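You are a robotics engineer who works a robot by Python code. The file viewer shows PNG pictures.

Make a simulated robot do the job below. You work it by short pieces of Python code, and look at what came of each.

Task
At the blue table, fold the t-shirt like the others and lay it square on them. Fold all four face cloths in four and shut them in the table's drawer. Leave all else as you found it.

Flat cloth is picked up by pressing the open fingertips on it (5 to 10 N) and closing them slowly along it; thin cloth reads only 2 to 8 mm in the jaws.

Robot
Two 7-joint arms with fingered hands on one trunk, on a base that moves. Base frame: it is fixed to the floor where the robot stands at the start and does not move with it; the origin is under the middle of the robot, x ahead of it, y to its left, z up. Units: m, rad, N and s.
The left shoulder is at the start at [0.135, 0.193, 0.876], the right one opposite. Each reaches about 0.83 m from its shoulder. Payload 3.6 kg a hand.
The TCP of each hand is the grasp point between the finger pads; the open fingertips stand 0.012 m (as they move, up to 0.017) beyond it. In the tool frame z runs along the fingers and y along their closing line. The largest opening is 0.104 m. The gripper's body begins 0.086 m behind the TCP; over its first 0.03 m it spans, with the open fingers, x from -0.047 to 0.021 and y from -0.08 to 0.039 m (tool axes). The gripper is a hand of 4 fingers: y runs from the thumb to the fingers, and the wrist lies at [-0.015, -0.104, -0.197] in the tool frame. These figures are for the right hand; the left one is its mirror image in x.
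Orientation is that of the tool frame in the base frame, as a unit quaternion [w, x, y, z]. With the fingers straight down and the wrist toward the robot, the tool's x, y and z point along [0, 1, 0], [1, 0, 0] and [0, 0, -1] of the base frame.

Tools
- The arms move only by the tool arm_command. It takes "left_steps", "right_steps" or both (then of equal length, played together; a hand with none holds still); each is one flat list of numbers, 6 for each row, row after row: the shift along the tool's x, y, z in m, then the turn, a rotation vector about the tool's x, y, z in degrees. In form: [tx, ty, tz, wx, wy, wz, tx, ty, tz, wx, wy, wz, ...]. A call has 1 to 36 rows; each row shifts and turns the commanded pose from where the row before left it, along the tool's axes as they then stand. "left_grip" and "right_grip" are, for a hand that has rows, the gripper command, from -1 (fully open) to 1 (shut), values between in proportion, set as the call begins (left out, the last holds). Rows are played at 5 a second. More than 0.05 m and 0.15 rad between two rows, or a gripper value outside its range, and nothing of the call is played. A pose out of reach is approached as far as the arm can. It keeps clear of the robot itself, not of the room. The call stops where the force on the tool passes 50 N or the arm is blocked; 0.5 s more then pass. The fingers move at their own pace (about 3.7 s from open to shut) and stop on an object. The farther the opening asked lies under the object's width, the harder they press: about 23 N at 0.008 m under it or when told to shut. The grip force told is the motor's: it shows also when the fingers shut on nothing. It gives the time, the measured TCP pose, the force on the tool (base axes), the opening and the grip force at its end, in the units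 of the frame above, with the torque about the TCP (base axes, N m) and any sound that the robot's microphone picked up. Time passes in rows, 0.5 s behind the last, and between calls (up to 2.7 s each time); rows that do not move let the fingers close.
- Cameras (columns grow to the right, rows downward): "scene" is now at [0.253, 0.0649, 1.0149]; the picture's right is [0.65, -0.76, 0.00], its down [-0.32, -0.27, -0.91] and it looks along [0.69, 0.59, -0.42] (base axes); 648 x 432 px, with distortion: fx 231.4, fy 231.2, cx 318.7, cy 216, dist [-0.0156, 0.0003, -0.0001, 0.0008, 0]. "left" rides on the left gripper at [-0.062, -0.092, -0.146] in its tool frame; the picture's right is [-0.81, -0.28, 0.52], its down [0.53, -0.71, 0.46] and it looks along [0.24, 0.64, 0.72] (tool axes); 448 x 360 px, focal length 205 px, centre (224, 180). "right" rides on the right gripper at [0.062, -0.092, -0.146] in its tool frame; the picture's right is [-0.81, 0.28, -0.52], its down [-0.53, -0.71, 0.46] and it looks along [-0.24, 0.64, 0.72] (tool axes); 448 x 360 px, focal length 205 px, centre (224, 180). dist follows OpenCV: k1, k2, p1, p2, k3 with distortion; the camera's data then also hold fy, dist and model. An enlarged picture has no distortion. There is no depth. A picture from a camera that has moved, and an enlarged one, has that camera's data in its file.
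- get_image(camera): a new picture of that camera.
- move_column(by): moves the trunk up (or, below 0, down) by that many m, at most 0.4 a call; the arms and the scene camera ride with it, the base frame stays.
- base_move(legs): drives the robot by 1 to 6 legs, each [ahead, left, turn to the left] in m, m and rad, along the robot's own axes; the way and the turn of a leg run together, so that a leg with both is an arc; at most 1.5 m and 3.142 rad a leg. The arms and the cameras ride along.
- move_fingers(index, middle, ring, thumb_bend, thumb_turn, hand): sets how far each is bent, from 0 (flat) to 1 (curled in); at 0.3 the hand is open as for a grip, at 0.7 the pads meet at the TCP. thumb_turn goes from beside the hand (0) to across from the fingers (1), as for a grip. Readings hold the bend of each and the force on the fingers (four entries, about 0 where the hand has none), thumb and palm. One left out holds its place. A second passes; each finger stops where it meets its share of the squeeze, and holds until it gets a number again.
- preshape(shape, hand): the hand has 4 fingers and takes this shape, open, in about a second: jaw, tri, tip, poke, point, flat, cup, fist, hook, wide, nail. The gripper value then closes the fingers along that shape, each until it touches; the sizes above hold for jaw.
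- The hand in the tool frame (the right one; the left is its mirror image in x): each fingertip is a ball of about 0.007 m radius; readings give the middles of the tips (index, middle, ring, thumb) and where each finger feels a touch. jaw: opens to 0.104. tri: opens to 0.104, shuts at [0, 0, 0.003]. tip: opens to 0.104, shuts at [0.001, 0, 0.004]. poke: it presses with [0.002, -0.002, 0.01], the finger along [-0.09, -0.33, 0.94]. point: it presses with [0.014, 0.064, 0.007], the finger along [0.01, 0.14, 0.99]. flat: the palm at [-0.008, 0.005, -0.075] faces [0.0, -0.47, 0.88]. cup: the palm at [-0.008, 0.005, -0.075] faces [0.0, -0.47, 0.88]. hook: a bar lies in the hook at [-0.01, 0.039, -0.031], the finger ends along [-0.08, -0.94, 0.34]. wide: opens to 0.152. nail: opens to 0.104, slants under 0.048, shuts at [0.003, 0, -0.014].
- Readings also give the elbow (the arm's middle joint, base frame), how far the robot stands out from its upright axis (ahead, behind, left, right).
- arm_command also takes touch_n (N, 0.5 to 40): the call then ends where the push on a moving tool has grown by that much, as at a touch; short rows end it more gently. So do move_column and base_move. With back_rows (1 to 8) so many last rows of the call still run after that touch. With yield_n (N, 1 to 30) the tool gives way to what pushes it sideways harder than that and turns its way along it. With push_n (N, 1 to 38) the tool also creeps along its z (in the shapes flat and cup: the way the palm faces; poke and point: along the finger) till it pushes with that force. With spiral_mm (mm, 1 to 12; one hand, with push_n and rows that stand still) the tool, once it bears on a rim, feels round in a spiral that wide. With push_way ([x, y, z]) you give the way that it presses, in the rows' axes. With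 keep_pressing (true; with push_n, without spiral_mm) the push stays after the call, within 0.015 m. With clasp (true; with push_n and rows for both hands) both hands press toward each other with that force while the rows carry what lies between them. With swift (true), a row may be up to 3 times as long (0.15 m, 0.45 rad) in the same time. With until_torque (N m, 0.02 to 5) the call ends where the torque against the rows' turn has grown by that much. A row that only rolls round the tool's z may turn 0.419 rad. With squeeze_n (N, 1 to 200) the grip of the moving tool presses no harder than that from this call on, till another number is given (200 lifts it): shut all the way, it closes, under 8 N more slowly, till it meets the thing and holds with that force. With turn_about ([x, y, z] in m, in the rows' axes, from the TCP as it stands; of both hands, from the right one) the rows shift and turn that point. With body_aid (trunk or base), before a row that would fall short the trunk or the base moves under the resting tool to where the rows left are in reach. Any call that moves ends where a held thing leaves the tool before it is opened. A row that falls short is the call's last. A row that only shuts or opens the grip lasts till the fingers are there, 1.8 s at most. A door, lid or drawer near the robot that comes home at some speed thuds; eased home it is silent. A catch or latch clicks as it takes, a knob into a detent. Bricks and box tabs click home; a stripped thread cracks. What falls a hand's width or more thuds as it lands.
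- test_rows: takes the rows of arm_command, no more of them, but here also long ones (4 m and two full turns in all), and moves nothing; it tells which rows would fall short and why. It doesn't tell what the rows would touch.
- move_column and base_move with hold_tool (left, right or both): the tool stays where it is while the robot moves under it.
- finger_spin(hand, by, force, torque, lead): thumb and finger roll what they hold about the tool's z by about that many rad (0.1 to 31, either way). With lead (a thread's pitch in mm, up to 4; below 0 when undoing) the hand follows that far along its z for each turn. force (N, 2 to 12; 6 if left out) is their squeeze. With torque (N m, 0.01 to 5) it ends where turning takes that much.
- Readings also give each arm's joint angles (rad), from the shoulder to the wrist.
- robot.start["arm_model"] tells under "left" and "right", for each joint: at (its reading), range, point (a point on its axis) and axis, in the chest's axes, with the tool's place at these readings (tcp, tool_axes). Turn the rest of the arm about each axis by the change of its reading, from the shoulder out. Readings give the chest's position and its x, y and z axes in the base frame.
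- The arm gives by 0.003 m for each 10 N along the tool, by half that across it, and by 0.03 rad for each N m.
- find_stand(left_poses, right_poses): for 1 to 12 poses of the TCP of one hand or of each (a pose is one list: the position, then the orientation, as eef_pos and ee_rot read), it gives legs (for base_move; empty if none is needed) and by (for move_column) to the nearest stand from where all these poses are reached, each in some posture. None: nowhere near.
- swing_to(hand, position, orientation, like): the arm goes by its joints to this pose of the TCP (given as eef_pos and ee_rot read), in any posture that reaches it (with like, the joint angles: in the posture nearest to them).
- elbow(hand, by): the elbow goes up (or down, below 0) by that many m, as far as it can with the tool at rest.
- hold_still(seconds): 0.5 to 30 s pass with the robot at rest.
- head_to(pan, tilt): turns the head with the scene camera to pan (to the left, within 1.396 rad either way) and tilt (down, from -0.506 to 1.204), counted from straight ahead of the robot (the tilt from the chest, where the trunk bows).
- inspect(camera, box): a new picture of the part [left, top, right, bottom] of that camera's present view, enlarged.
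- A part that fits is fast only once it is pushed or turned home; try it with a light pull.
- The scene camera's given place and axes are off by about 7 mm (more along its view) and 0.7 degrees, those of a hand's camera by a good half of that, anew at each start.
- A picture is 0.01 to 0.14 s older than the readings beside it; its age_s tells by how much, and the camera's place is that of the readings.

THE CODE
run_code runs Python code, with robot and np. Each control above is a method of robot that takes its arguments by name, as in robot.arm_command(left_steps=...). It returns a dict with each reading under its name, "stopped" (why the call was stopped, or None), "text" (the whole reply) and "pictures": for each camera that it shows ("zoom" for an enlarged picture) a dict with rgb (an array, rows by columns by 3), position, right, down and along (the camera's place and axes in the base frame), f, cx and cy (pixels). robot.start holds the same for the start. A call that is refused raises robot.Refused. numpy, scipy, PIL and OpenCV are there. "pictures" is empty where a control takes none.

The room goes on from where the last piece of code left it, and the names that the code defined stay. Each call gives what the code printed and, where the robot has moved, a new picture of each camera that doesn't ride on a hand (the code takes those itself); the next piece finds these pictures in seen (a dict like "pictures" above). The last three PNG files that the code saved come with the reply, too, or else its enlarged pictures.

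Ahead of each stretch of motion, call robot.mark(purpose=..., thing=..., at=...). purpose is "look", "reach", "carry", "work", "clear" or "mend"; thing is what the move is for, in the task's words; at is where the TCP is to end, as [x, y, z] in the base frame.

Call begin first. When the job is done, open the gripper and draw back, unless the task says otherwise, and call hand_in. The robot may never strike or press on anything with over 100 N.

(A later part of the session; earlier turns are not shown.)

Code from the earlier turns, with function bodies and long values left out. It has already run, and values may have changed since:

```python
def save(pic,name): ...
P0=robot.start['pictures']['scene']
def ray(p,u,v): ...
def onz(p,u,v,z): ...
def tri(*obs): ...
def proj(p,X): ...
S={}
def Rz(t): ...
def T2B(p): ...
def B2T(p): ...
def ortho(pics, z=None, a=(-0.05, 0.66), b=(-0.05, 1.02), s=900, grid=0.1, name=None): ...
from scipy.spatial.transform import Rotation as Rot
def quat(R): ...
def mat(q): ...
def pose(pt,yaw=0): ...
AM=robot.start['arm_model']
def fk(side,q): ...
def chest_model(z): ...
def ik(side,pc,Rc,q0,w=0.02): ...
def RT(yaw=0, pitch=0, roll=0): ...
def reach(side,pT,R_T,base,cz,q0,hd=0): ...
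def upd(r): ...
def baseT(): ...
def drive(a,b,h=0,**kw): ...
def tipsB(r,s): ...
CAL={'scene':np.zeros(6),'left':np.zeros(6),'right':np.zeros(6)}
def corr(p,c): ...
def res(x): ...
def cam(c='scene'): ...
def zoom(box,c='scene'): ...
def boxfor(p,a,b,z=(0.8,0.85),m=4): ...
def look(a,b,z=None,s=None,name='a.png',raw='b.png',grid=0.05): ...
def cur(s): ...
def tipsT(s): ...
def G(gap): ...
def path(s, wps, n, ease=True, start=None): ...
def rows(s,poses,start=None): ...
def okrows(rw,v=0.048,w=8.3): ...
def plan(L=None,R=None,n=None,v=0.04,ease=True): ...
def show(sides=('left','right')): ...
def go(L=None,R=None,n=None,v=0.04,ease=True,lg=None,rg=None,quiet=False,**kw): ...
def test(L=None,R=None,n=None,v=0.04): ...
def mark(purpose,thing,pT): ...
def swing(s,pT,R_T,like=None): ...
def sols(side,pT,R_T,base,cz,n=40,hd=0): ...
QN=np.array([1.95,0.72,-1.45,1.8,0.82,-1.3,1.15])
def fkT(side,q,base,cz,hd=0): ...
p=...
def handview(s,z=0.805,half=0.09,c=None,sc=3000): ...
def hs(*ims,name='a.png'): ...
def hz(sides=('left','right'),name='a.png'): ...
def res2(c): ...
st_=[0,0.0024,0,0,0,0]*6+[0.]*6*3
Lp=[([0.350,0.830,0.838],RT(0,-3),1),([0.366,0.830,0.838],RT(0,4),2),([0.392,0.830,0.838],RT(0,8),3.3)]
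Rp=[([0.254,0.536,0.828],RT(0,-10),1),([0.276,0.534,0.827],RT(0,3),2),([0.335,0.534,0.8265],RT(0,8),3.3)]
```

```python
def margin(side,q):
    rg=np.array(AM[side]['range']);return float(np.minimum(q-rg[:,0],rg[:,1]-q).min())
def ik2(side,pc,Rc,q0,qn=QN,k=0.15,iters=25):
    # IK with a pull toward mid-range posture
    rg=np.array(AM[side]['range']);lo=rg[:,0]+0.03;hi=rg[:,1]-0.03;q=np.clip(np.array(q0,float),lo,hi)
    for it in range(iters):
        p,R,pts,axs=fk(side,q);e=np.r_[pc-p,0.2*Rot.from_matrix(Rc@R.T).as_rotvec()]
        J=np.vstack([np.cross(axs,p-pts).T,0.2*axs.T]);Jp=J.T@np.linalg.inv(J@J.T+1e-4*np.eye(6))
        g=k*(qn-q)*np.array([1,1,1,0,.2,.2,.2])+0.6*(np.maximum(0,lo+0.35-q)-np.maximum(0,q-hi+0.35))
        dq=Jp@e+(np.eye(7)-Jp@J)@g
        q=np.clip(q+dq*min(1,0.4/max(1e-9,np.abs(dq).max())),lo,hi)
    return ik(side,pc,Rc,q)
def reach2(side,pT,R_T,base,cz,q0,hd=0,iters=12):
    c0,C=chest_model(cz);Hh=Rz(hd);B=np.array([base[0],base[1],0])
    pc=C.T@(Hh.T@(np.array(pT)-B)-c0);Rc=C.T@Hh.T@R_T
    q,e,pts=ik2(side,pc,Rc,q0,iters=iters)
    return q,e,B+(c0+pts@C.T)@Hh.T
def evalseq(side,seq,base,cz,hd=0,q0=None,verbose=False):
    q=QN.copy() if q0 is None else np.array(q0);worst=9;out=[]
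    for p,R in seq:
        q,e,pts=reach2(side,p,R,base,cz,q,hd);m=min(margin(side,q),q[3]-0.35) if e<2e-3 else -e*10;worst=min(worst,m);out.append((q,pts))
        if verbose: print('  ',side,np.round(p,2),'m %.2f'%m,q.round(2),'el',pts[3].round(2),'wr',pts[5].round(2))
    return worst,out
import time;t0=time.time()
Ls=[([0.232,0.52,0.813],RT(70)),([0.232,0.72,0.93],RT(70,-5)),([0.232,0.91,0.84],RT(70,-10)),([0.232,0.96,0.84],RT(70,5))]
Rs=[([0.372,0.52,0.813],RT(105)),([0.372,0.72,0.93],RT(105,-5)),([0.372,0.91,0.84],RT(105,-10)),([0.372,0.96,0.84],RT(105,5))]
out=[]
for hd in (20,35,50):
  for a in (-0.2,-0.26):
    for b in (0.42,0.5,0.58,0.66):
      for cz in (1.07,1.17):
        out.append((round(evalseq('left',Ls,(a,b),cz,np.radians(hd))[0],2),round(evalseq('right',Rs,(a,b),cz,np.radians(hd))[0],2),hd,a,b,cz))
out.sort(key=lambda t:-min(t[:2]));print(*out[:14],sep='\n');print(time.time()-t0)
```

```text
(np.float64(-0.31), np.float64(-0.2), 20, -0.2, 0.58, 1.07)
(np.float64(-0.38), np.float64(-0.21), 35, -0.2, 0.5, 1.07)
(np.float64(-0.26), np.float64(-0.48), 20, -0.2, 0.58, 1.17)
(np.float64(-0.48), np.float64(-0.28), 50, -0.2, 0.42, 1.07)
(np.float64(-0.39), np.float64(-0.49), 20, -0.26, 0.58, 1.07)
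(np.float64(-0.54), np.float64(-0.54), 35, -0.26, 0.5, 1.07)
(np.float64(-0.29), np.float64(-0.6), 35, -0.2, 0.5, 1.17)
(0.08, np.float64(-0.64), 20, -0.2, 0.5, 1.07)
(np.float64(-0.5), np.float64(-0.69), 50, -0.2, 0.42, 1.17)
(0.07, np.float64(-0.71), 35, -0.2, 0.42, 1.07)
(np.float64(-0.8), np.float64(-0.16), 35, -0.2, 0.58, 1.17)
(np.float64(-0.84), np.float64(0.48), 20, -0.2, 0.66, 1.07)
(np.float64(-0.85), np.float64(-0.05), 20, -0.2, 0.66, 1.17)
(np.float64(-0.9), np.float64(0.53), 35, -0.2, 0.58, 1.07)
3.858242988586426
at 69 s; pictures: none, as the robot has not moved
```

```python
def capsules(side,p,R,pts=None):
    sx=1 if side=='right' else -1
    f=lambda v:np.array(p)+R@np.array([sx*v[0],v[1],v[2]])
    c=[(f([-0.01,0,-0.01]),f([-0.012,0.0,-0.07]),0.04),(f([-0.012,0.0,-0.07]),f([-0.015,-0.075,-0.15]),0.042),(f([0.062,-0.092,-0.146]),f([0.062,-0.092,-0.15]),0.028),(f([-0.015,-0.085,-0.165]),f([-0.015,-0.104,-0.197]),0.045)]
    if pts is not None:
        c+=[(pts[5],pts[5]+0.25*(pts[3]-pts[5]),0.055),(pts[5]+0.35*(pts[3]-pts[5]),pts[3],0.072)]
    return c
def segd(a,b,c,d):
    t=np.linspace(0,1,9)[:,None];A=a+(b-a)*t;B=c+(d-c)*t
    return np.linalg.norm(A[:,None]-B[None],axis=2).min()
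def clear(L,R,pl=None,pr=None):
    return min(segd(a,b,c,d)-r1-r2 for a,b,r1 in capsules('left',*L,pl) for c,d,r2 in capsules('right',*R,pr))
def evalpair(Ls,Rs,base,cz,hd=0,verbose=False):
    ml,ol=evalseq('left',Ls,base,cz,hd,verbose=verbose);mr,orr=evalseq('right',Rs,base,cz,hd,verbose=verbose)
    return round(float(ml),2),round(float(mr),2),[round(float(clear(l,r,a[1],b[1])),3) for l,r,a,b in zip(Ls,Rs,ol,orr)]
for nm,(aL,aR) in dict(leftnear=(0.232,0.372),leftfar=(0.372,0.232)).items():
    Ls=[([aL,0.52,0.813],RT(-90)),([aL,0.72,0.93],RT(-90,10)),([aL,0.91,0.84],RT(-90,20)),([aL,0.96,0.84],RT(-90,0))]
    Rs=[([aR,0.52,0.813],RT(90)),([aR,0.72,0.93],RT(90,-5)),([aR,0.91,0.84],RT(90,-10)),([aR,0.96,0.84],RT(90,5))]
    for base in [(-0.2,0.72),(-0.2,0.78),(-0.25,0.76)]:
        for cz in (1.07,1.15): print(nm,base,cz,evalpair(Ls,Rs,base,cz))
print('pickup')
for yl,yr in [(45,90),(30,90),(60,100),(20,80)]:
    Ls=[([0.235,0.73,0.813],RT(yl)),([0.235,0.78,1.03],RT(yl))];Rs=[([0.375,0.73,0.813],RT(yr)),([0.375,0.78,1.03],RT(yr))]
    for base in [(-0.2,0.72),(-0.2,0.6)]:
        for cz in (1.07,1.2): print(yl,yr,base,cz,evalpair(Ls,Rs,base,cz))
```

```text
leftnear (-0.2, 0.72) 1.07 (0.45, 0.16, [0.056, 0.056, 0.057, 0.056])
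leftnear (-0.2, 0.72) 1.15 (0.46, -0.05, [0.056, 0.056, 0.057, 0.056])
leftnear (-0.2, 0.78) 1.07 (0.29, 0.39, [0.056, 0.056, 0.057, 0.056])
leftnear (-0.2, 0.78) 1.15 (0.26, 0.3, [0.056, 0.056, 0.057, 0.056])
leftnear (-0.25, 0.76) 1.07 (0.31, -0.04, [0.056, 0.056, 0.057, 0.056])
leftnear (-0.25, 0.76) 1.15 (0.26, -0.27, [0.056, 0.056, 0.057, 0.056])
leftfar (-0.2, 0.72) 1.07 (0.27, 0.4, [0.056, 0.056, 0.057, 0.056])
leftfar (-0.2, 0.72) 1.15 (0.03, 0.39, [0.056, 0.056, 0.057, 0.056])
leftfar (-0.2, 0.78) 1.07 (-0.06, 0.47, [0.056, 0.056, 0.057, 0.056])
leftfar (-0.2, 0.78) 1.15 (-2.22, 0.51, [0.056, 0.056, 0.057, 0.056])
leftfar (-0.25, 0.76) 1.07 (-0.73, 0.49, [0.056, 0.056, 0.049, 0.029])
leftfar (-0.25, 0.76) 1.15 (-0.66, 0.46, [0.056, 0.056, 0.046, 0.056])
pickup
45 90 (-0.2, 0.72) 1.07 (0.03, 0.53, [0.028, 0.021])
45 90 (-0.2, 0.72) 1.2 (0.15, 0.56, [0.023, 0.016])
45 90 (-0.2, 0.6) 1.07 (0.03, 0.21, [0.039, 0.015])
45 90 (-0.2, 0.6) 1.2 (0.12, 0.12, [0.022, 0.011])
30 90 (-0.2, 0.72) 1.07 (0.07, 0.53, [0.052, 0.047])
30 90 (-0.2, 0.72) 1.2 (0.19, 0.56, [0.042, 0.04])
30 90 (-0.2, 0.6) 1.07 (0.05, 0.21, [0.064, 0.04])
30 90 (-0.2, 0.6) 1.2 (0.14, 0.12, [0.042, 0.035])
60 100 (-0.2, 0.72) 1.07 (0.03, 0.44, [0.01, -0.003])
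60 100 (-0.2, 0.72) 1.2 (0.11, 0.38, [0.006, -0.007])
60 100 (-0.2, 0.6) 1.07 (0.03, -0.14, [0.018, -0.03])
60 100 (-0.2, 0.6) 1.2 (0.1, -0.12, [-0.013, -0.021])
20 80 (-0.2, 0.72) 1.07 (0.13, 0.61, [0.063, 0.063])
20 80 (-0.2, 0.72) 1.2 (0.22, 0.68, [0.058, 0.058])
20 80 (-0.2, 0.6) 1.07 (0.05, 0.29, [0.063, 0.063])
20 80 (-0.2, 0.6) 1.2 (0.11, 0.3, [0.062, 0.059])
at 69 s; pictures: none, as the robot has not moved
```

```python
mark('reach','the t-shirt',[0.232,0.526,0.86])
Lp=[([0.385,0.82,0.875],RT(-8,5)),([0.26,0.68,0.90],RT(-70))];Rp=[([0.337,0.535,0.865],RT(10,5)),([0.33,0.535,0.885],RT(50))]
test(Lp,Rp)
r=go(Lp,Rp,lg=G(0.028),rg=G(0.028))
r=drive(-0.205,0.76,hold_tool='both');show()
Lp=[([0.232,0.535,0.865],RT(-90))];Rp=[([0.366,0.535,0.865],RT(90))]
test(Lp,Rp)
r=go(Lp,Rp)
hs(handview('left',half=0.09),handview('right',half=0.09),name='a.png')
zz=look((0.1,0.45),(0.44,0.98),z=0.807,name='c.png',raw=None)
```

```text
every row is in reach
left fingertips at the last pose, as now bent (base frame): [[0.738, 0.901, 0.895], [0.75, 0.913, 0.896], [0.763, 0.924, 0.899], [0.712, 0.938, 0.896]]
right fingertips at the last pose, as now bent (base frame): [[0.85, 0.839, 0.881], [0.866, 0.834, 0.881], [0.882, 0.83, 0.885], [0.842, 0.794, 0.882]]
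left p [0.26   0.6796 0.8993] z [ 0.01 -0.   -1.  ] y [ 0.34 -0.94  0.  ] F [0.2 0.4 0.1] gap 0.0283 gf 0.0 ff [0.0, 0.1, 0.0, 0.0, 0.0, 0.0] q [ 2.02  0.3  -1.12  1.13  1.53 -1.28 -0.47]
right p [0.3294 0.5344 0.8849] z [-0.01  0.   -1.  ] y [ 0.64  0.77 -0.  ] F [-0.4 -0.5  0.1] gap 0.0276 gf 0.0 ff [0.0, 0.0, 0.0, 0.1, 0.1, 0.1] q [ 2.06  0.5  -1.17  0.89  1.6  -1.22 -0.56]
['t: 72.3', "left joints allow a turn about the tool's z of: [0.524, -2.618]", "right joints allow a turn about the tool's z of: [2.269, -0.349]"]
base [-0.2004  0.761  -0.0076]
left p [0.2582 0.6775 0.8988] z [ 0.01 -0.   -1.  ] y [ 0.34 -0.94  0.  ] F [ 0.2 -0.1  0.1] gap 0.0283 gf 0.0 ff [0.0, 0.0, 0.1, 0.0, 0.0, 0.0] q [ 1.97  0.42 -1.21  1.93  1.33 -1.26  0.24]
right p [0.3274 0.5318 0.885 ] z [-0.  0. -1.] y [ 0.65  0.76 -0.  ] F [-0.1 -0.1 -0.2] gap 0.0276 gf 0.0 ff [0.0, 0.0, 0.1, 0.0, 0.0, 0.0] q [ 1.9   1.16 -1.14  1.86  1.65 -1.14 -0.22]
['t: 76.7']
every row is in reach
left fingertips at the last pose, as now bent (base frame): [[0.761, 0.757, 0.861], [0.777, 0.762, 0.862], [0.793, 0.768, 0.865], [0.75, 0.797, 0.862]]
right fingertips at the last pose, as now bent (base frame): [[0.868, 0.847, 0.861], [0.884, 0.854, 0.861], [0.898, 0.862, 0.865], [0.891, 0.81, 0.862]]
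left p [0.2316 0.5349 0.8652] z [-0.  0. -1.] y [ 0. -1. -0.] F [0.1 0.3 0. ] gap 0.0283 gf 0.0 ff [0.1, 0.0, 0.0, 0.1, 0.1, 0.0] q [ 1.96 -0.02 -1.3   1.51  1.4  -1.18 -0.1 ]
right p [0.3662 0.5351 0.8654] z [ 0. -0. -1.] y [-0.  1. -0.] F [-0.   0.4 -0.1] gap 0.0276 gf 0.0 ff [0.0, 0.0, 0.1, 0.0, 0.0, 0.0] q [ 1.92  0.84 -1.1   1.3   1.91 -1.51 -1.14]
['t: 78.8', "left joints allow a turn about the tool's z of: [1.047, -1.745]", "right joints allow a turn about the tool's z of: [1.222, -1.745]"]
at 79 s; pictures: scene, a.png, c.png
```

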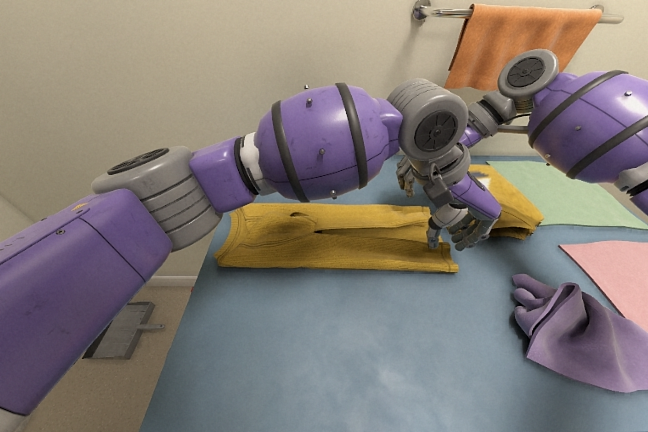

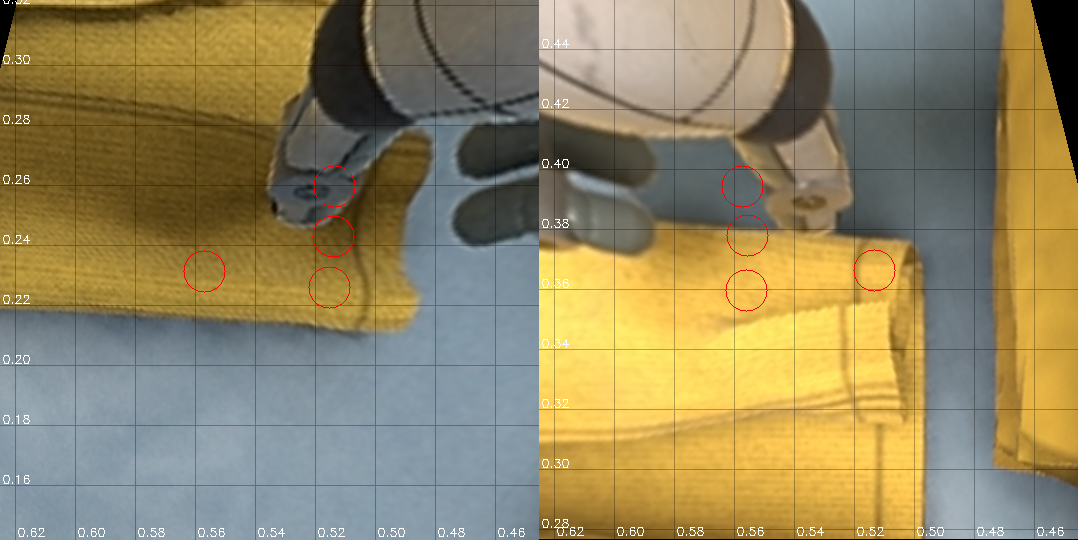

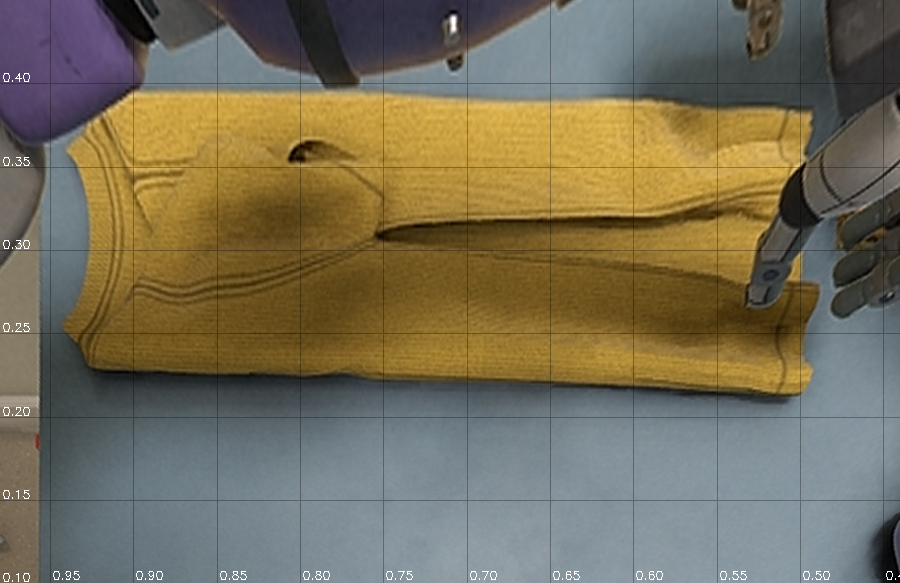

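```python
def press(sides,n=4,f=6):
    r=upd(robot.arm_command(**{s+'_steps':[0.]*6*n for s in sides},push_n=f));show(sides);return r
def pinch(shift,gap=0.028,f=6,extra=3,**kw):
    # shift: {side: +1 keeps the fingers still, -1 keeps the thumb still, 0 both move}
    n=max(1,int(round(gap/0.0047)));k={}
    for s,sg in shift.items():
        k[s+'_steps']=[0,sg*gap/2/n,0,0,0,0]*n+[0.]*6*extra;k[s+'_grip']=1
    r=upd(robot.arm_command(**k,push_n=f,**kw));show(list(shift));return r
BOTH=('left','right')
r=go([([0.230,0.523,0.822],RT(-90))],[([0.356,0.524,0.822],RT(90))],n=4,quiet=True)
press(BOTH,5)
mark('work','the t-shirt',[0.293,0.92,0.84])
pinch({'left':-1,'right':+1})
r=go([([0.230,0.552,0.862],RT(-90))],[([0.356,0.553,0.862],RT(90))],n=5)
hz();save(zoom([330,150,560,300]),'b.png')
```

```text
left p [0.2306 0.5226 0.8154] z [ 0.01 -0.   -1.  ] y [ 0. -1.  0.] F [-0.3  0.8  5.2] gap 0.0281 gf 0.1 ff [0.1, 0.0, 0.0, 0.1, 0.0, 0.1] q [ 1.97 -0.03 -1.47  1.47  1.41 -1.   -0.1 ]
right p [0.356  0.5243 0.8158] z [-0.  0. -1.] y [-0.  1.  0.] F [-0.1 -0.5  4.4] gap 0.0267 gf 0.0 ff [0.0, 0.0, 0.0, 0.0, 0.0, 0.0] q [ 1.83  0.88 -1.13  1.32  1.92 -1.43 -1.21]
['t: 81.7', "left joints allow a turn about the tool's z of: [0.873, -1.745]", "right joints allow a turn about the tool's z of: [1.222, -1.92]"]
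left p [0.2301 0.5366 0.8164] z [ 0.01 -0.   -1.  ] y [ 0. -1.  0.] F [ 0.4 -1.3  5.2] gap 0.0 gf 22.8 ff [0.1, 0.0, 0.1, 0.0, 0.1, 0.0] q [ 1.97  0.01 -1.47  1.52  1.41 -1.01 -0.1 ]
right p [0.3557 0.5385 0.8158] z [-0.  0. -1.] y [-0.  1.  0.] F [ 0.1 -0.9  5.7] gap 0.0 gf 22.6 ff [0.0, 0.1, 0.0, 0.1, 0.0, 0.0] q [ 1.82  0.87 -1.13  1.35  1.9  -1.41 -1.18]
['t: 83.8', "left joints allow a turn about the tool's z of: [1.047, -1.92]", "right joints allow a turn about the tool's z of: [1.222, -1.92]"]
left p [0.2307 0.5521 0.8588] z [-0. -0. -1.] y [ 0. -1.  0.] F [ 0.3 -0.  -0.3] gap 0.0 gf 22.8 ff [0.0, 0.0, 0.1, 0.1, 0.0, 0.1] q [ 2.03  0.06 -1.4   1.58  1.47 -1.08 -0.08]
right p [0.356  0.5523 0.8588] z [-0.  0. -1.] y [-0.  1.  0.] F [-0.6 -0.2 -0.1] gap 0.0 gf 23.0 ff [0.0, 0.0, 0.0, 0.0, 0.1, 0.1] q [ 1.89  0.85 -1.1   1.38  1.91 -1.47 -1.08]
['t: 85.2', "left joints allow a turn about the tool's z of: [1.222, -1.92]", "right joints allow a turn about the tool's z of: [1.222, -1.92]"]
at 85 s; pictures: scene, a.png, b.png
```

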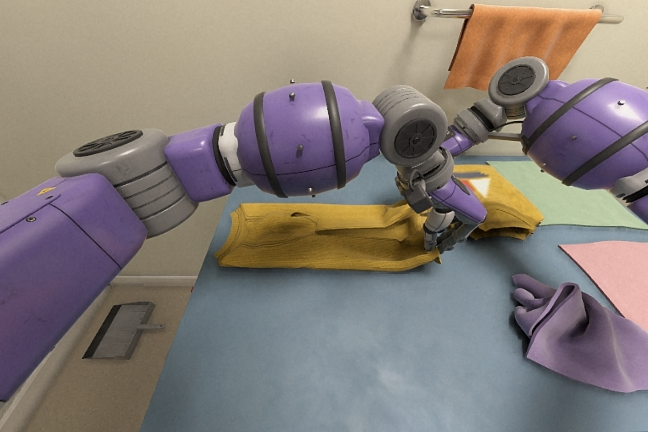

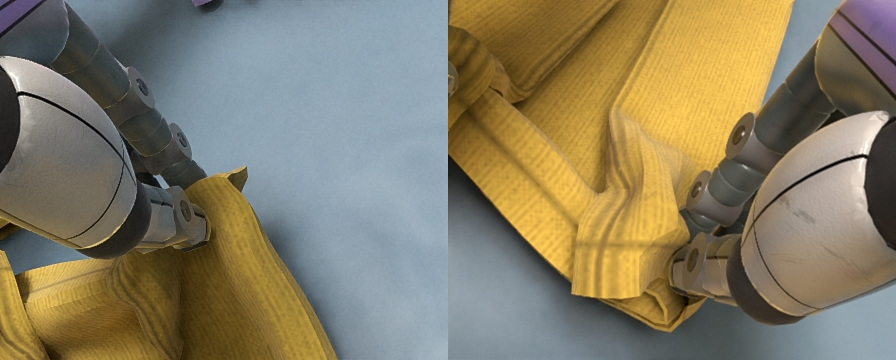

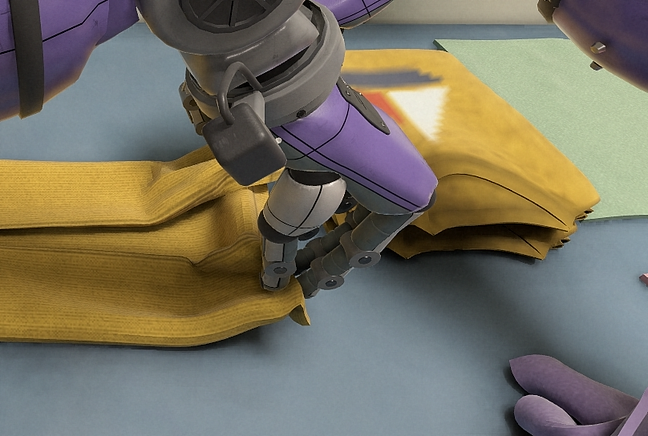

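```python
Lp=[([0.232,0.60,0.908],RT(-90,4),1),([0.236,0.665,0.935],RT(-90,9),2),([0.240,0.74,0.938],RT(-90,14),3),([0.243,0.82,0.905],RT(-90,20),4),([0.245,0.884,0.848],RT(-90,25),5.1)]
Rp=[([0.361,0.60,0.908],RT(90,-2),1),([0.366,0.665,0.935],RT(90,-5),2),([0.371,0.74,0.938],RT(90,-8),3),([0.374,0.82,0.905],RT(90,-10),4),([0.376,0.884,0.848],RT(90,-12),5.1)]
test(Lp,Rp,n=22)
r=go(Lp,Rp,n=22)
hz();zz=look((0.15,0.45),(0.62,0.98),z=0.812,name='c.png')
```

```text
every row is in reach
left fingertips at the last pose, as now bent (base frame): [[0.631, 1.093, 0.847], [0.646, 1.101, 0.848], [0.66, 1.113, 0.848], [0.631, 1.109, 0.841]]
right fingertips at the last pose, as now bent (base frame): [[0.748, 1.154, 0.844], [0.763, 1.163, 0.843], [0.779, 1.165, 0.848], [0.759, 1.145, 0.846]]
left p [0.2461 0.8839 0.8487] z [ 0.   -0.42 -0.91] y [-0.   -0.91  0.42] F [ 0.1 -0.1  0.2] gap 0.0 gf 22.9 ff [0.0, 0.0, 0.1, 0.0, 0.0, 0.0] q [ 1.45  1.1  -0.89  1.9   2.2  -1.04 -1.11]
right p [0.378  0.8846 0.8476] z [ 0.01 -0.21 -0.98] y [ 0.    0.98 -0.21] F [-0.1 -0.1  0.4] gap 0.0 gf 23.3 ff [0.0, 0.0, 0.0, 0.0, 0.1, 0.1] q [ 2.12 -0.06 -1.42  0.87  1.69 -1.3  -0.68]
['t: 90.3', "left joints allow a turn about the tool's z of: [2.443, -0.698]", "right joints allow a turn about the tool's z of: [1.571, -0.175]"]
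at 90 s; pictures: scene, a.png, c.png, b.png
```

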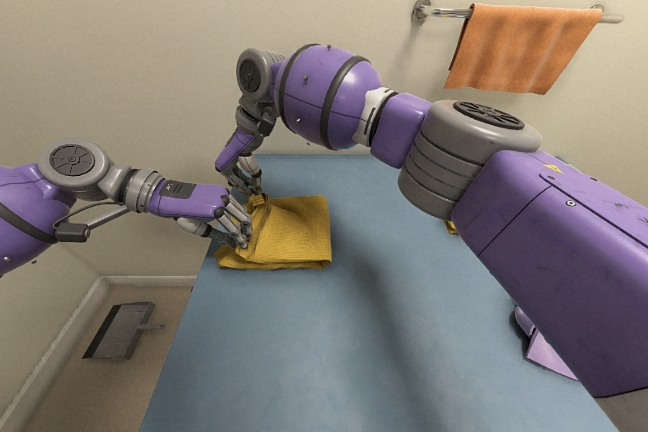

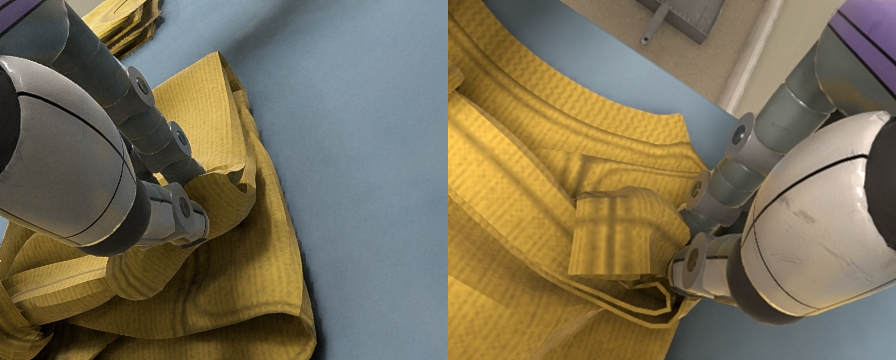

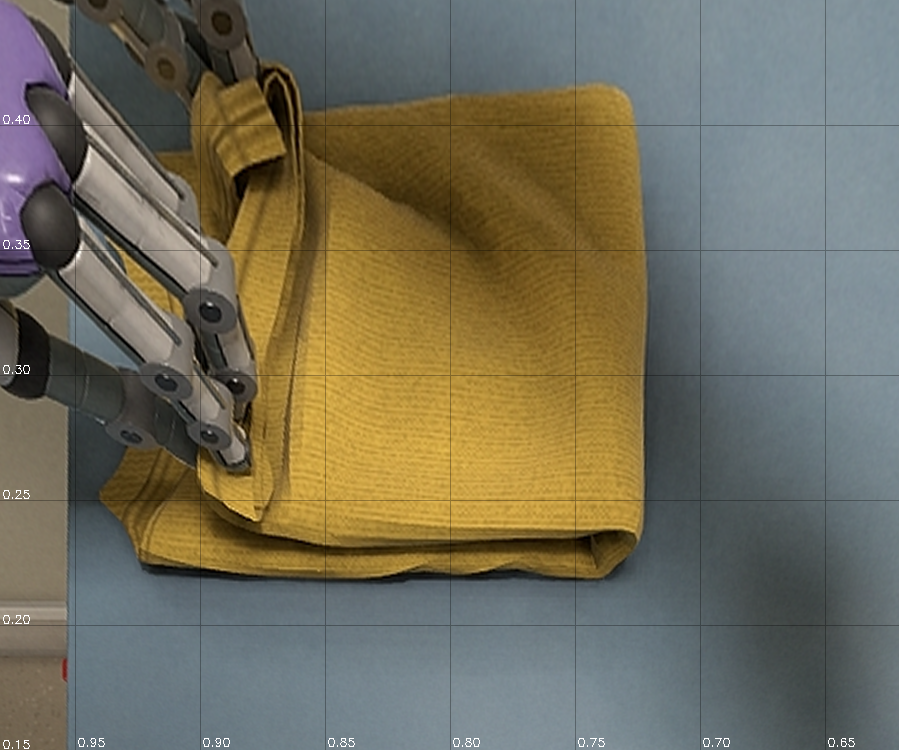

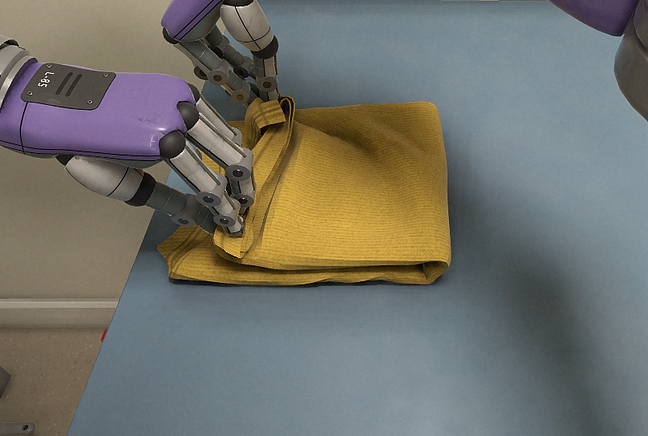

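```python
Lp=[([0.245,0.894,0.844],RT(-90,15),1),([0.244,0.914,0.840],RT(-90,3),2),([0.244,0.962,0.837],RT(-90,-4),3.2)]
Rp=[([0.374,0.894,0.844],RT(90,-4),1),([0.372,0.914,0.841],RT(90,5),2),([0.370,0.962,0.839],RT(90,12),3.2)]
test(Lp,Rp,n=14)
r=go(Lp,Rp,n=14,ease=False,lg=G(0.03),rg=G(0.03))
hz();zz=look((0.15,0.45),(0.62,0.98),z=0.815,name='c.png')
```

```text
every row is in reach
left fingertips at the last pose, as now bent (base frame): [[0.598, 1.165, 0.832], [0.613, 1.172, 0.832], [0.627, 1.184, 0.836], [0.597, 1.182, 0.834]]
right fingertips at the last pose, as now bent (base frame): [[0.709, 1.224, 0.836], [0.724, 1.232, 0.836], [0.741, 1.233, 0.839], [0.721, 1.215, 0.833]]
left p [0.244 0.962 0.837] z [-0.    0.07 -1.  ] y [ 0.   -1.   -0.07] F [ 0.2  0.  -0.1] gap 0.0297 gf 0.1 ff [0.1, 0.0, 0.1, 0.0, 0.0, 0.0] q [ 1.7   1.14 -1.03  1.95  1.85 -1.34 -0.85]
right p [0.37   0.9616 0.8393] z [-0.01  0.21 -0.98] y [0.   0.98 0.21] F [-0.6 -0.3  0.3] gap 0.0289 gf 0.0 ff [0.1, 0.1, 0.0, 0.0, 0.1, 0.0] q [ 1.96 -0.04 -1.31  0.93  1.82 -0.99 -0.8 ]
['t: 93.6', "left joints allow a turn about the tool's z of: [2.618, -3.142]", "right joints allow a turn about the tool's z of: [1.396, -0.349]"]
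at 94 s; pictures: scene, a.png, c.png, b.png
```

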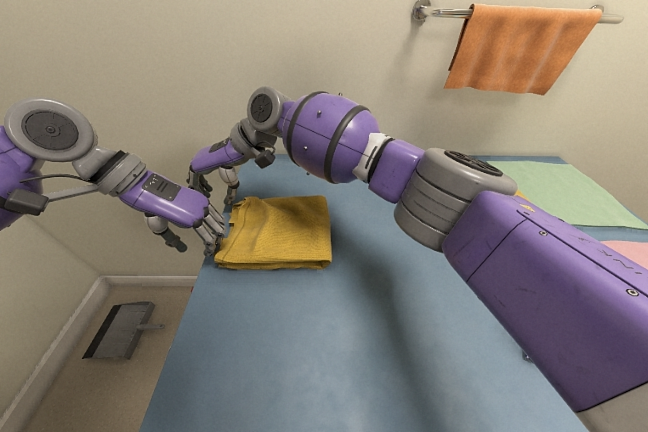

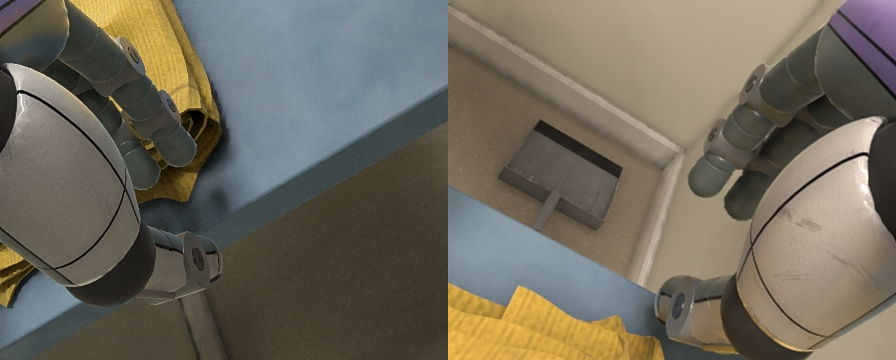

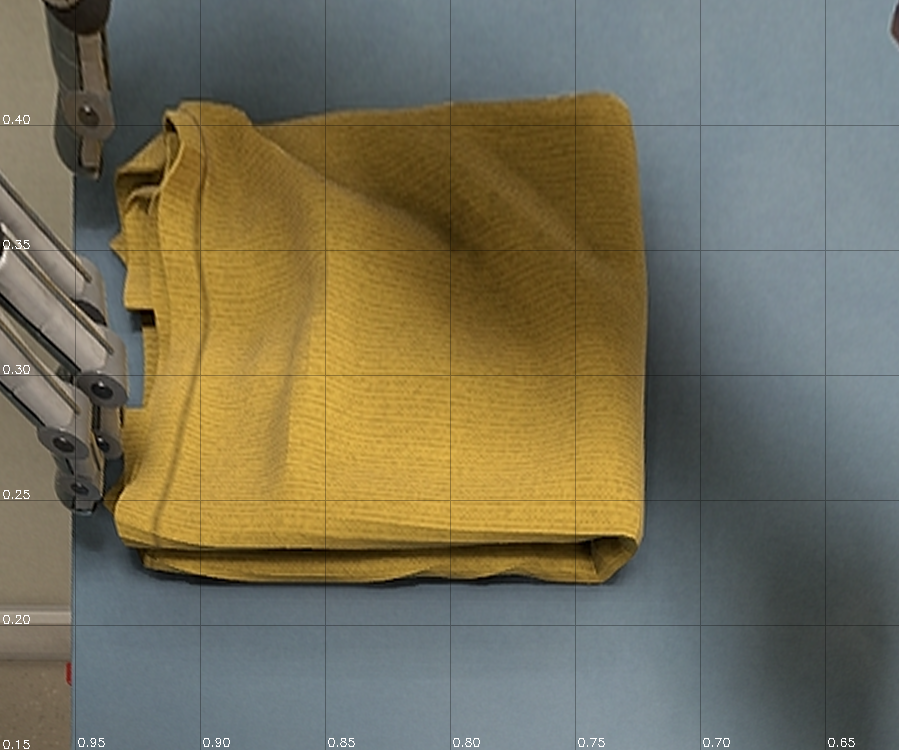

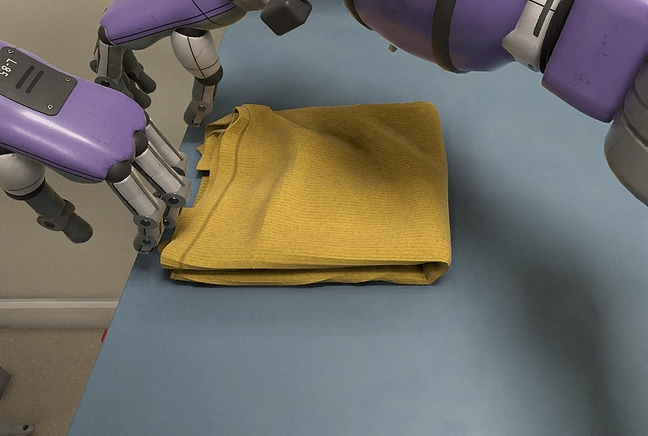

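```python
def pairpose(c,ang,z,yl,yr,pl=0,pr=0,rl=0,rr=0,half=0.068):
    d=np.array([np.cos(np.radians(ang)),np.sin(np.radians(ang))])*half  # from left hand to right hand
    return ([c[0]-d[0],c[1]-d[1],z],RT(yl,pl,rl)),([c[0]+d[0],c[1]+d[1],z],RT(yr,pr,rr))
pick=[pairpose((0.30,0.735),0,0.815,35,90,0,0,-8,5),pairpose((0.30,0.72),-15,0.95,20,75,10,10,-10,5),pairpose((0.30,0.68),-45,1.08,-10,45,20,20,-15,10)]
lay=[pairpose((0.30,0.38),-90,1.08,-50,10,15,25,-20,10),pairpose((0.40,0.38),-90,0.95,-50,10,5,10,-10,5),pairpose((0.49,0.38),-90,0.86,-50,10,0,0,0,0),pairpose((0.53,0.38),-90,0.87,-50,10,10,10,0,0)]
for cz in (1.07,1.15,1.22):
    print(cz,'pick',evalpair(*zip(*pick),(-0.2,0.76),cz),'lay',evalpair(*zip(*lay),(-0.19,0.40),cz))
evalpair(*zip(*pick),(-0.2,0.76),1.15,verbose=True);evalpair(*zip(*lay),(-0.19,0.40),1.15,verbose=True)
cs=CAL['scene']
print('stool seat',B2T(tri((corr(P0,cs),298,256),(corr(S['a'],cs),457,260))[0]),'front',[B2T(onz(corr(P0,cs),u,v,0.6)) for u,v in [(266,258),(298,269),(331,256)]])
```

```text
1.07 pick (0.13, 0.7, [0.058, 0.075, 0.077]) lay (0.63, 0.13, [0.078, 0.075, 0.066, 0.074])
1.15 pick (0.12, 0.67, [0.05, 0.075, 0.077]) lay (0.45, 0.07, [0.078, 0.075, 0.066, 0.074])
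1.22 pick (0.13, 0.4, [0.04, 0.075, 0.077]) lay (-0.03, 0.09, [0.078, 0.075, 0.066, 0.074])
   left [0.23 0.74 0.82] m 0.14 [ 1.81  0.21 -1.79  2.02  0.72 -1.87  2.46] el [0.18 0.99 1.05] wr [0.12 0.71 1.01]
   left [0.23 0.74 0.95] m 0.16 [ 2.21  0.26 -1.76  2.28  0.89 -1.85  2.37] el [0.18 1.01 1.18] wr [0.09 0.74 1.12]
   left [0.25 0.73 1.08] m 0.12 [ 2.19  0.6  -1.36  2.39  0.84 -1.49  1.68] el [0.15 1.1  1.18] wr [0.1  0.82 1.22]
   right [0.37 0.74 0.82] m 0.74 [ 1.74  0.4  -1.41  1.09  1.89 -1.15 -1.02] el [0.16 0.47 1.05] wr [0.4  0.63 1.01]
   right [0.37 0.7  0.95] m 0.93 [ 1.85  0.69 -1.28  1.46  1.93 -1.07 -0.66] el [0.13 0.39 1.09] wr [0.36 0.56 1.12]
   right [0.35 0.63 1.08] m 0.67 [ 2.01  1.06 -1.22  1.85  1.81 -0.87 -0.01] el [0.05 0.31 1.14] wr [0.27 0.48 1.22]
   left [0.3  0.45 1.08] m 0.59 [ 2.01  0.93 -1.21  1.92  1.87 -0.93  0.15] el [0.09 0.83 1.14] wr [0.27 0.61 1.23]
   left [0.4  0.45 0.95] m 0.99 [ 1.9   0.67 -1.35  1.53  1.64 -0.95 -0.04] el [0.15 0.76 1.1 ] wr [0.36 0.57 1.13]
   left [0.49 0.45 0.86] m 0.63 [ 1.84  0.36 -1.39  0.98  1.54 -0.91 -0.35] el [0.18 0.68 1.08] wr [0.43 0.54 1.06]
   left [0.53 0.45 0.87] m 0.45 [ 1.8   0.32 -1.3   0.8   1.69 -0.8  -0.6 ] el [0.18 0.66 1.07] wr [0.45 0.56 1.05]
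   right [0.3  0.31 1.08] m 0.07 [ 2.07  1.02 -1.27  2.45  0.81 -1.27  1.36] el [ 0.07 -0.04  1.15] wr [0.14 0.23 1.21]
   right [0.4  0.31 0.95] m 0.58 [ 1.93  0.79 -1.45  1.94  0.81 -1.12  1.13] el [0.13 0.01 1.11] wr [0.27 0.26 1.12]
   right [0.49 0.31 0.86] m 0.88 [ 1.87  0.47 -1.51  1.29  0.97 -1.    0.79] el [0.17 0.09 1.08] wr [0.39 0.28 1.06]
   right [0.53 0.31 0.87] m 0.86 [ 1.85  0.46 -1.51  1.23  0.81 -0.84  0.85] el [0.17 0.1  1.08] wr [0.4  0.27 1.05]
stool seat [0.1782 0.3615 0.5053] front [array([0.0051, 0.3946, 0.6   ]), array([-0.0164,  0.2818,  0.6   ]), array([0.0739, 0.2069, 0.6   ])]
at 94 s; pictures: none, as the robot has not moved
```

```python
mark('reach','the folded t-shirt',[0.30,0.735,0.87])
r=upd(robot.move_column(by=0.07));show();print(r['chest position'])
Lp=[([0.235,0.85,0.905],RT(-35,0,-4)),([0.228,0.740,0.875],RT(35,0,-7))];Rp=[([0.368,0.85,0.905],RT(90,5,3)),([0.366,0.738,0.875],RT(90,0,5))]
test(Lp,Rp)
r=go(Lp,Rp,lg=G(0.045),rg=G(0.045))
hs(handview('left',half=0.09,z=0.812),handview('right',half=0.09,z=0.812),name='a.png')
save(zoom([230,150,420,290]),'b.png')
```

```text
left p [0.2442 0.9621 0.9061] z [-0.    0.07 -1.  ] y [-0.   -1.   -0.07] F [0.1 0.1 0. ] gap 0.0297 gf 0.1 ff [0.1, 0.0, 0.0, 0.1, 0.0, 0.0] q [ 1.34  0.97 -0.6   1.9   1.7  -1.58 -0.81]
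right p [0.3696 0.9619 0.9089] z [-0.    0.21 -0.98] y [0.   0.98 0.21] F [-0.7 -0.3 -0.3] gap 0.0289 gf 0.2 ff [0.0, 0.0, 0.0, 0.0, 0.1, 0.1] q [ 1.69 -0.2  -0.73  0.85  1.25 -1.28 -0.86]
['t: 95.0']
[0.3268, 0.8344, 1.1344]
every row is in reach
left fingertips at the last pose, as now bent (base frame): [[0.691, 0.979, 0.873], [0.676, 0.988, 0.871], [0.661, 0.997, 0.873], [0.662, 0.944, 0.873]]
right fingertips at the last pose, as now bent (base frame): [[0.787, 1.034, 0.872], [0.802, 1.04, 0.871], [0.818, 1.047, 0.872], [0.81, 0.995, 0.873]]
left p [0.2282 0.7404 0.876 ] z [ 0.07 -0.11 -0.99] y [ 0.82  0.57 -0.  ] F [0.2 0.2 0. ] gap 0.0448 gf 0.1 ff [0.0, 0.0, 0.0, 0.0, 0.0, 0.1] q [ 1.96  0.24 -1.62  2.12  0.88 -2.01  2.42]
right p [0.3658 0.7378 0.8756] z [-0.09  0.   -1.  ] y [0.01 1.   0.  ] F [-0.4  0.1  0. ] gap 0.0428 gf 0.1 ff [0.0, 0.1, 0.0, 0.1, 0.0, 0.0] q [ 1.69  0.34 -0.94  1.19  1.56 -1.47 -0.85]
['t: 100.5', "left joints allow a turn about the tool's z of: [1.92, -0.524]", "right joints allow a turn about the tool's z of: [1.396, -0.524]"]
at 100 s; pictures: scene, a.png, b.png
```

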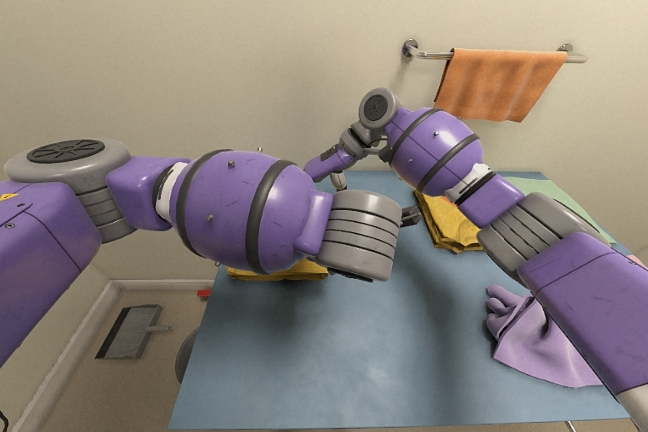

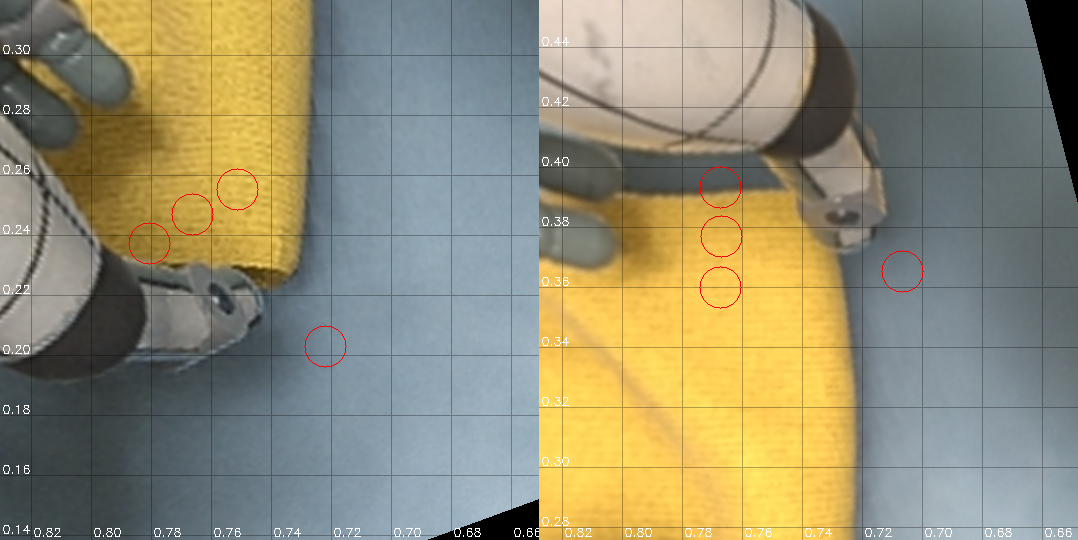

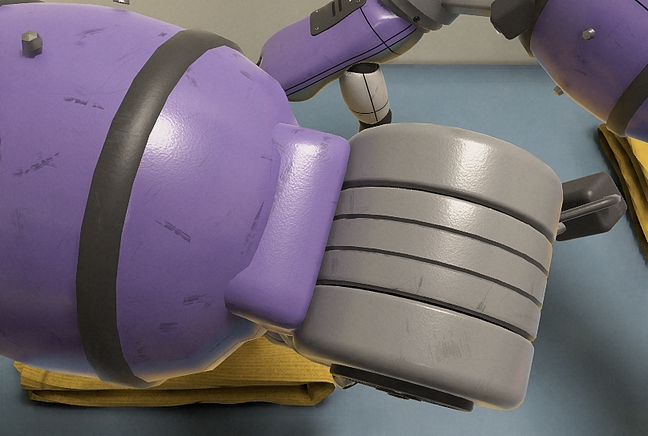

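```python
r=go([([0.235,0.735,0.826],RT(35,5,-7))],[([0.366,0.738,0.826],RT(90,5,5))],n=6,lg=G(0.038),rg=G(0.038),quiet=True)
press(BOTH,6,7)
hz(name='b.png')
mark('carry','the folded t-shirt',[0.49,0.38,0.86])
pinch({'left':0.6,'right':0.6},gap=0.038,f=7)
pl,Rl=cur('left');pr,Rr=cur('right')
r=go([(pl+[0,0,0.05],Rl)],[(pr+[0,0,0.05],Rr)],n=5)
hz()
```

```text
left p [0.2351 0.7345 0.8183] z [ 0.13 -0.04 -0.99] y [0.82 0.57 0.09] F [0.1 0.4 4.1] gap 0.0373 gf 0.0 ff [0.1, 0.0, 0.0, 0.0, 0.1, 0.0] q [ 1.98  0.15 -1.86  2.01  0.8  -1.9   2.53]
right p [0.365  0.7385 0.8177] z [-0.08  0.08 -0.99] y [-0.01  1.    0.09] F [-0.3 -0.7  5.6] gap 0.0378 gf 0.1 ff [0.0, 0.0, 0.0, 0.0, 0.1, 0.0] q [ 1.57  0.34 -0.92  1.11  1.58 -1.38 -1.02]
['t: 103.8', "left joints allow a turn about the tool's z of: [5.236, -0.524]", "right joints allow a turn about the tool's z of: [1.222, -0.524]"]
left p [0.2454 0.7403 0.8192] z [ 0.14 -0.05 -0.99] y [0.82 0.57 0.09] F [1.3 0.5 6.6] gap 0.0 gf 23.1 ff [0.0, 0.1, 0.0, 0.1, 0.0, 0.0] q [ 1.98  0.17 -1.86  2.    0.78 -1.88  2.51]
right p [0.3639 0.7498 0.8185] z [-0.09  0.08 -0.99] y [-0.01  1.    0.09] F [-2.1 -1.4  7.2] gap 0.0025 gf 23.3 ff [0.1, 0.0, 0.0, 0.0, 0.1, 0.0] q [ 1.58  0.31 -0.92  1.11  1.57 -1.37 -1.  ]
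['t: 106.5', "left joints allow a turn about the tool's z of: [6.283, -0.698]", "right joints allow a turn about the tool's z of: [1.047, -0.524]"]
left p [0.2453 0.7405 0.8659] z [ 0.14 -0.04 -0.99] y [0.82 0.57 0.09] F [ 0.4 -0.1 -0.3] gap 0.0 gf 22.5 ff [0.0, 0.0, 0.1, 0.0, 0.1, 0.0] q [ 2.11  0.18 -1.82  2.06  0.93 -1.89  2.52]
right p [0.3641 0.7498 0.8656] z [-0.09  0.08 -0.99] y [-0.01  1.    0.08] F [-0.9  0.2 -0.4] gap 0.0026 gf 23.2 ff [0.0, 0.1, 0.0, 0.1, 0.0, 0.0] q [ 1.64  0.33 -0.9   1.18  1.58 -1.44 -0.91]
['t: 107.9', "left joints allow a turn about the tool's z of: [2.094, -0.524]", "right joints allow a turn about the tool's z of: [1.222, -0.524]"]
at 108 s; pictures: scene, b.png, a.png
```

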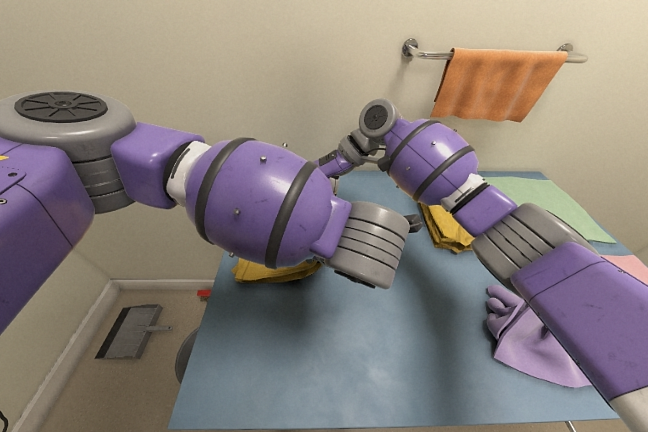

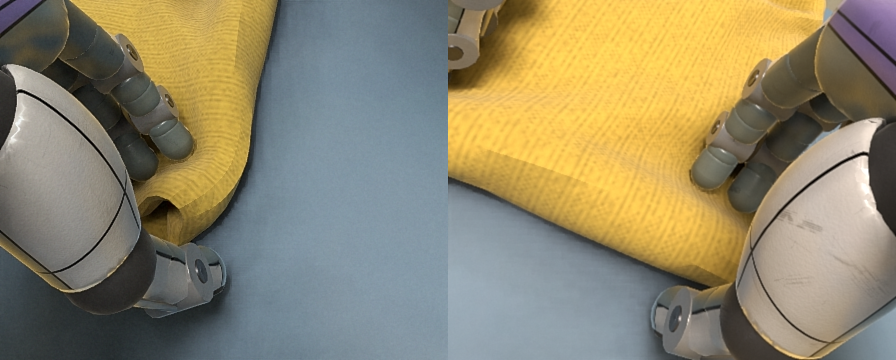

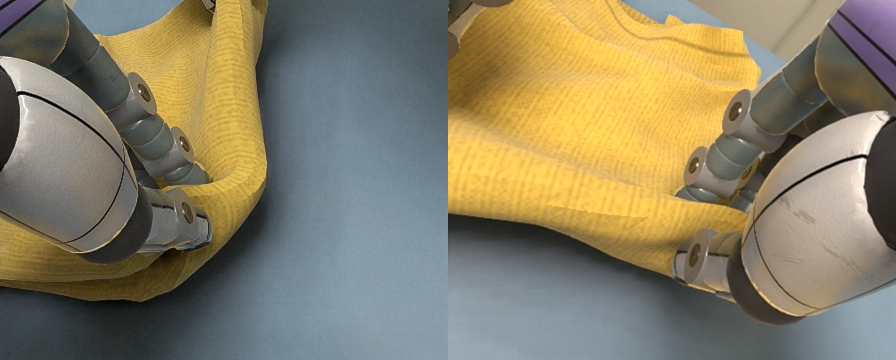

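```python
HALF=0.061
seq=[pairpose((0.308,0.765),4,0.96,28,88,8,8,-9,5,HALF),pairpose((0.315,0.77),0,1.045,18,82,12,12,-12,6,HALF),pairpose((0.325,0.755),-40,1.085,-15,50,16,18,-16,9,HALF),pairpose((0.33,0.73),-90,1.09,-50,12,15,22,-20,10,HALF)]
Ls,Rs=zip(*seq)
print(evalpair(Ls,Rs,baseT()[:2],1.134))
ts=[1,2,3,4.1]
Lp=[(*w,t) for w,t in zip(Ls,ts)];Rp=[(*w,t) for w,t in zip(Rs,ts)]
test(Lp,Rp,n=26)
```

```text
(0.14, 0.27, [0.059, 0.059, 0.061, 0.064])
every row is in reach
left fingertips at the last pose, as now bent (base frame): [[0.75, 1.042, 1.088], [0.76, 1.057, 1.084], [0.762, 1.074, 1.08], [0.739, 1.054, 1.083]]
right fingertips at the last pose, as now bent (base frame): [[0.797, 0.951, 1.09], [0.813, 0.938, 1.09], [0.817, 0.92, 1.086], [0.791, 0.936, 1.084]]
at 109 s; pictures: scene
```

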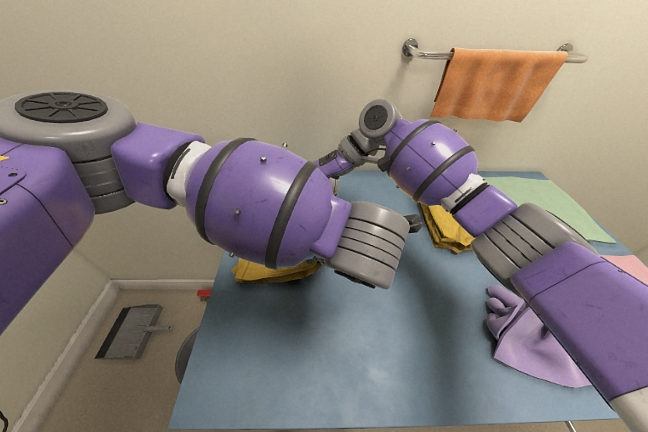

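```python
r=go(Lp,Rp,n=26)
hz();p=cam();save(zoom(boxfor(p,(0.28,0.38),(0.6,0.86),(0.82,1.12))),'b.png')
```

```text
Traceback (most recent call last):
  File "code47", line 2, in <module>
    r=go(Lp,Rp,n=26)
  File "code19", line 46, in go
    r=upd(robot.arm_command(**k,**kw))
          ~~~~~~~~~~~~~~~~~^^^^^^^^^^
Refused: row 14 steps farther than a row can; nothing moved
at 109 s; pictures: scene
```

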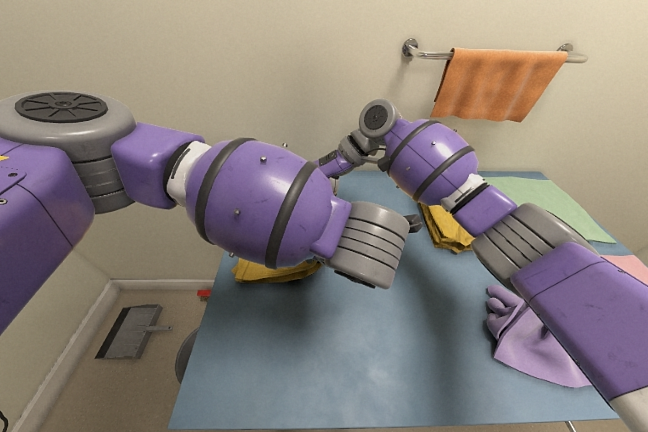

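```python
_plan=plan
def plan(L=None,R=None,n=None,v=0.04,ease=True):
    if n:
        for nn in range(n,37):
            kw=_plan(L,R,nn,v,ease)
            if all(okrows(k,0.049,8.5) for k in kw.values()): return kw
    return _plan(L,R,None,v,ease)
ts=[1,1.8,3,4.4]
Lp=[(*w,t) for w,t in zip(Ls,ts)];Rp=[(*w,t) for w,t in zip(Rs,ts)]
r=go(Lp,Rp,n=28)
hz();p=cam();save(zoom(boxfor(p,(0.28,0.38),(0.6,0.86),(0.82,1.12))),'b.png')
```

```text
left p [0.3309 0.7916 1.0898] z [-0.11 -0.41 -0.9 ] y [ 0.62 -0.74  0.26] F [-0.3 -0.4 -0.4] gap 0.0 gf 23.0 ff [0.0, 0.0, 0.1, 0.0, 0.0, 0.0] q [ 2.27  0.83 -1.42  1.71  2.04 -0.89  0.04]
right p [0.3303 0.6687 1.0892] z [ 0.33  0.25 -0.91] y [0.91 0.19 0.38] F [-0.2  0.6 -0.3] gap 0.0027 gf 23.7 ff [0.0, 0.0, 0.0, 0.0, 0.0, 0.1] q [ 1.75  0.77 -0.73  2.22  0.89 -1.48  0.96]
['t: 114.6', "left joints allow a turn about the tool's z of: [1.571, -2.967]", "right joints allow a turn about the tool's z of: [2.269, -3.84]"]
at 115 s; pictures: scene, a.png, b.png
```

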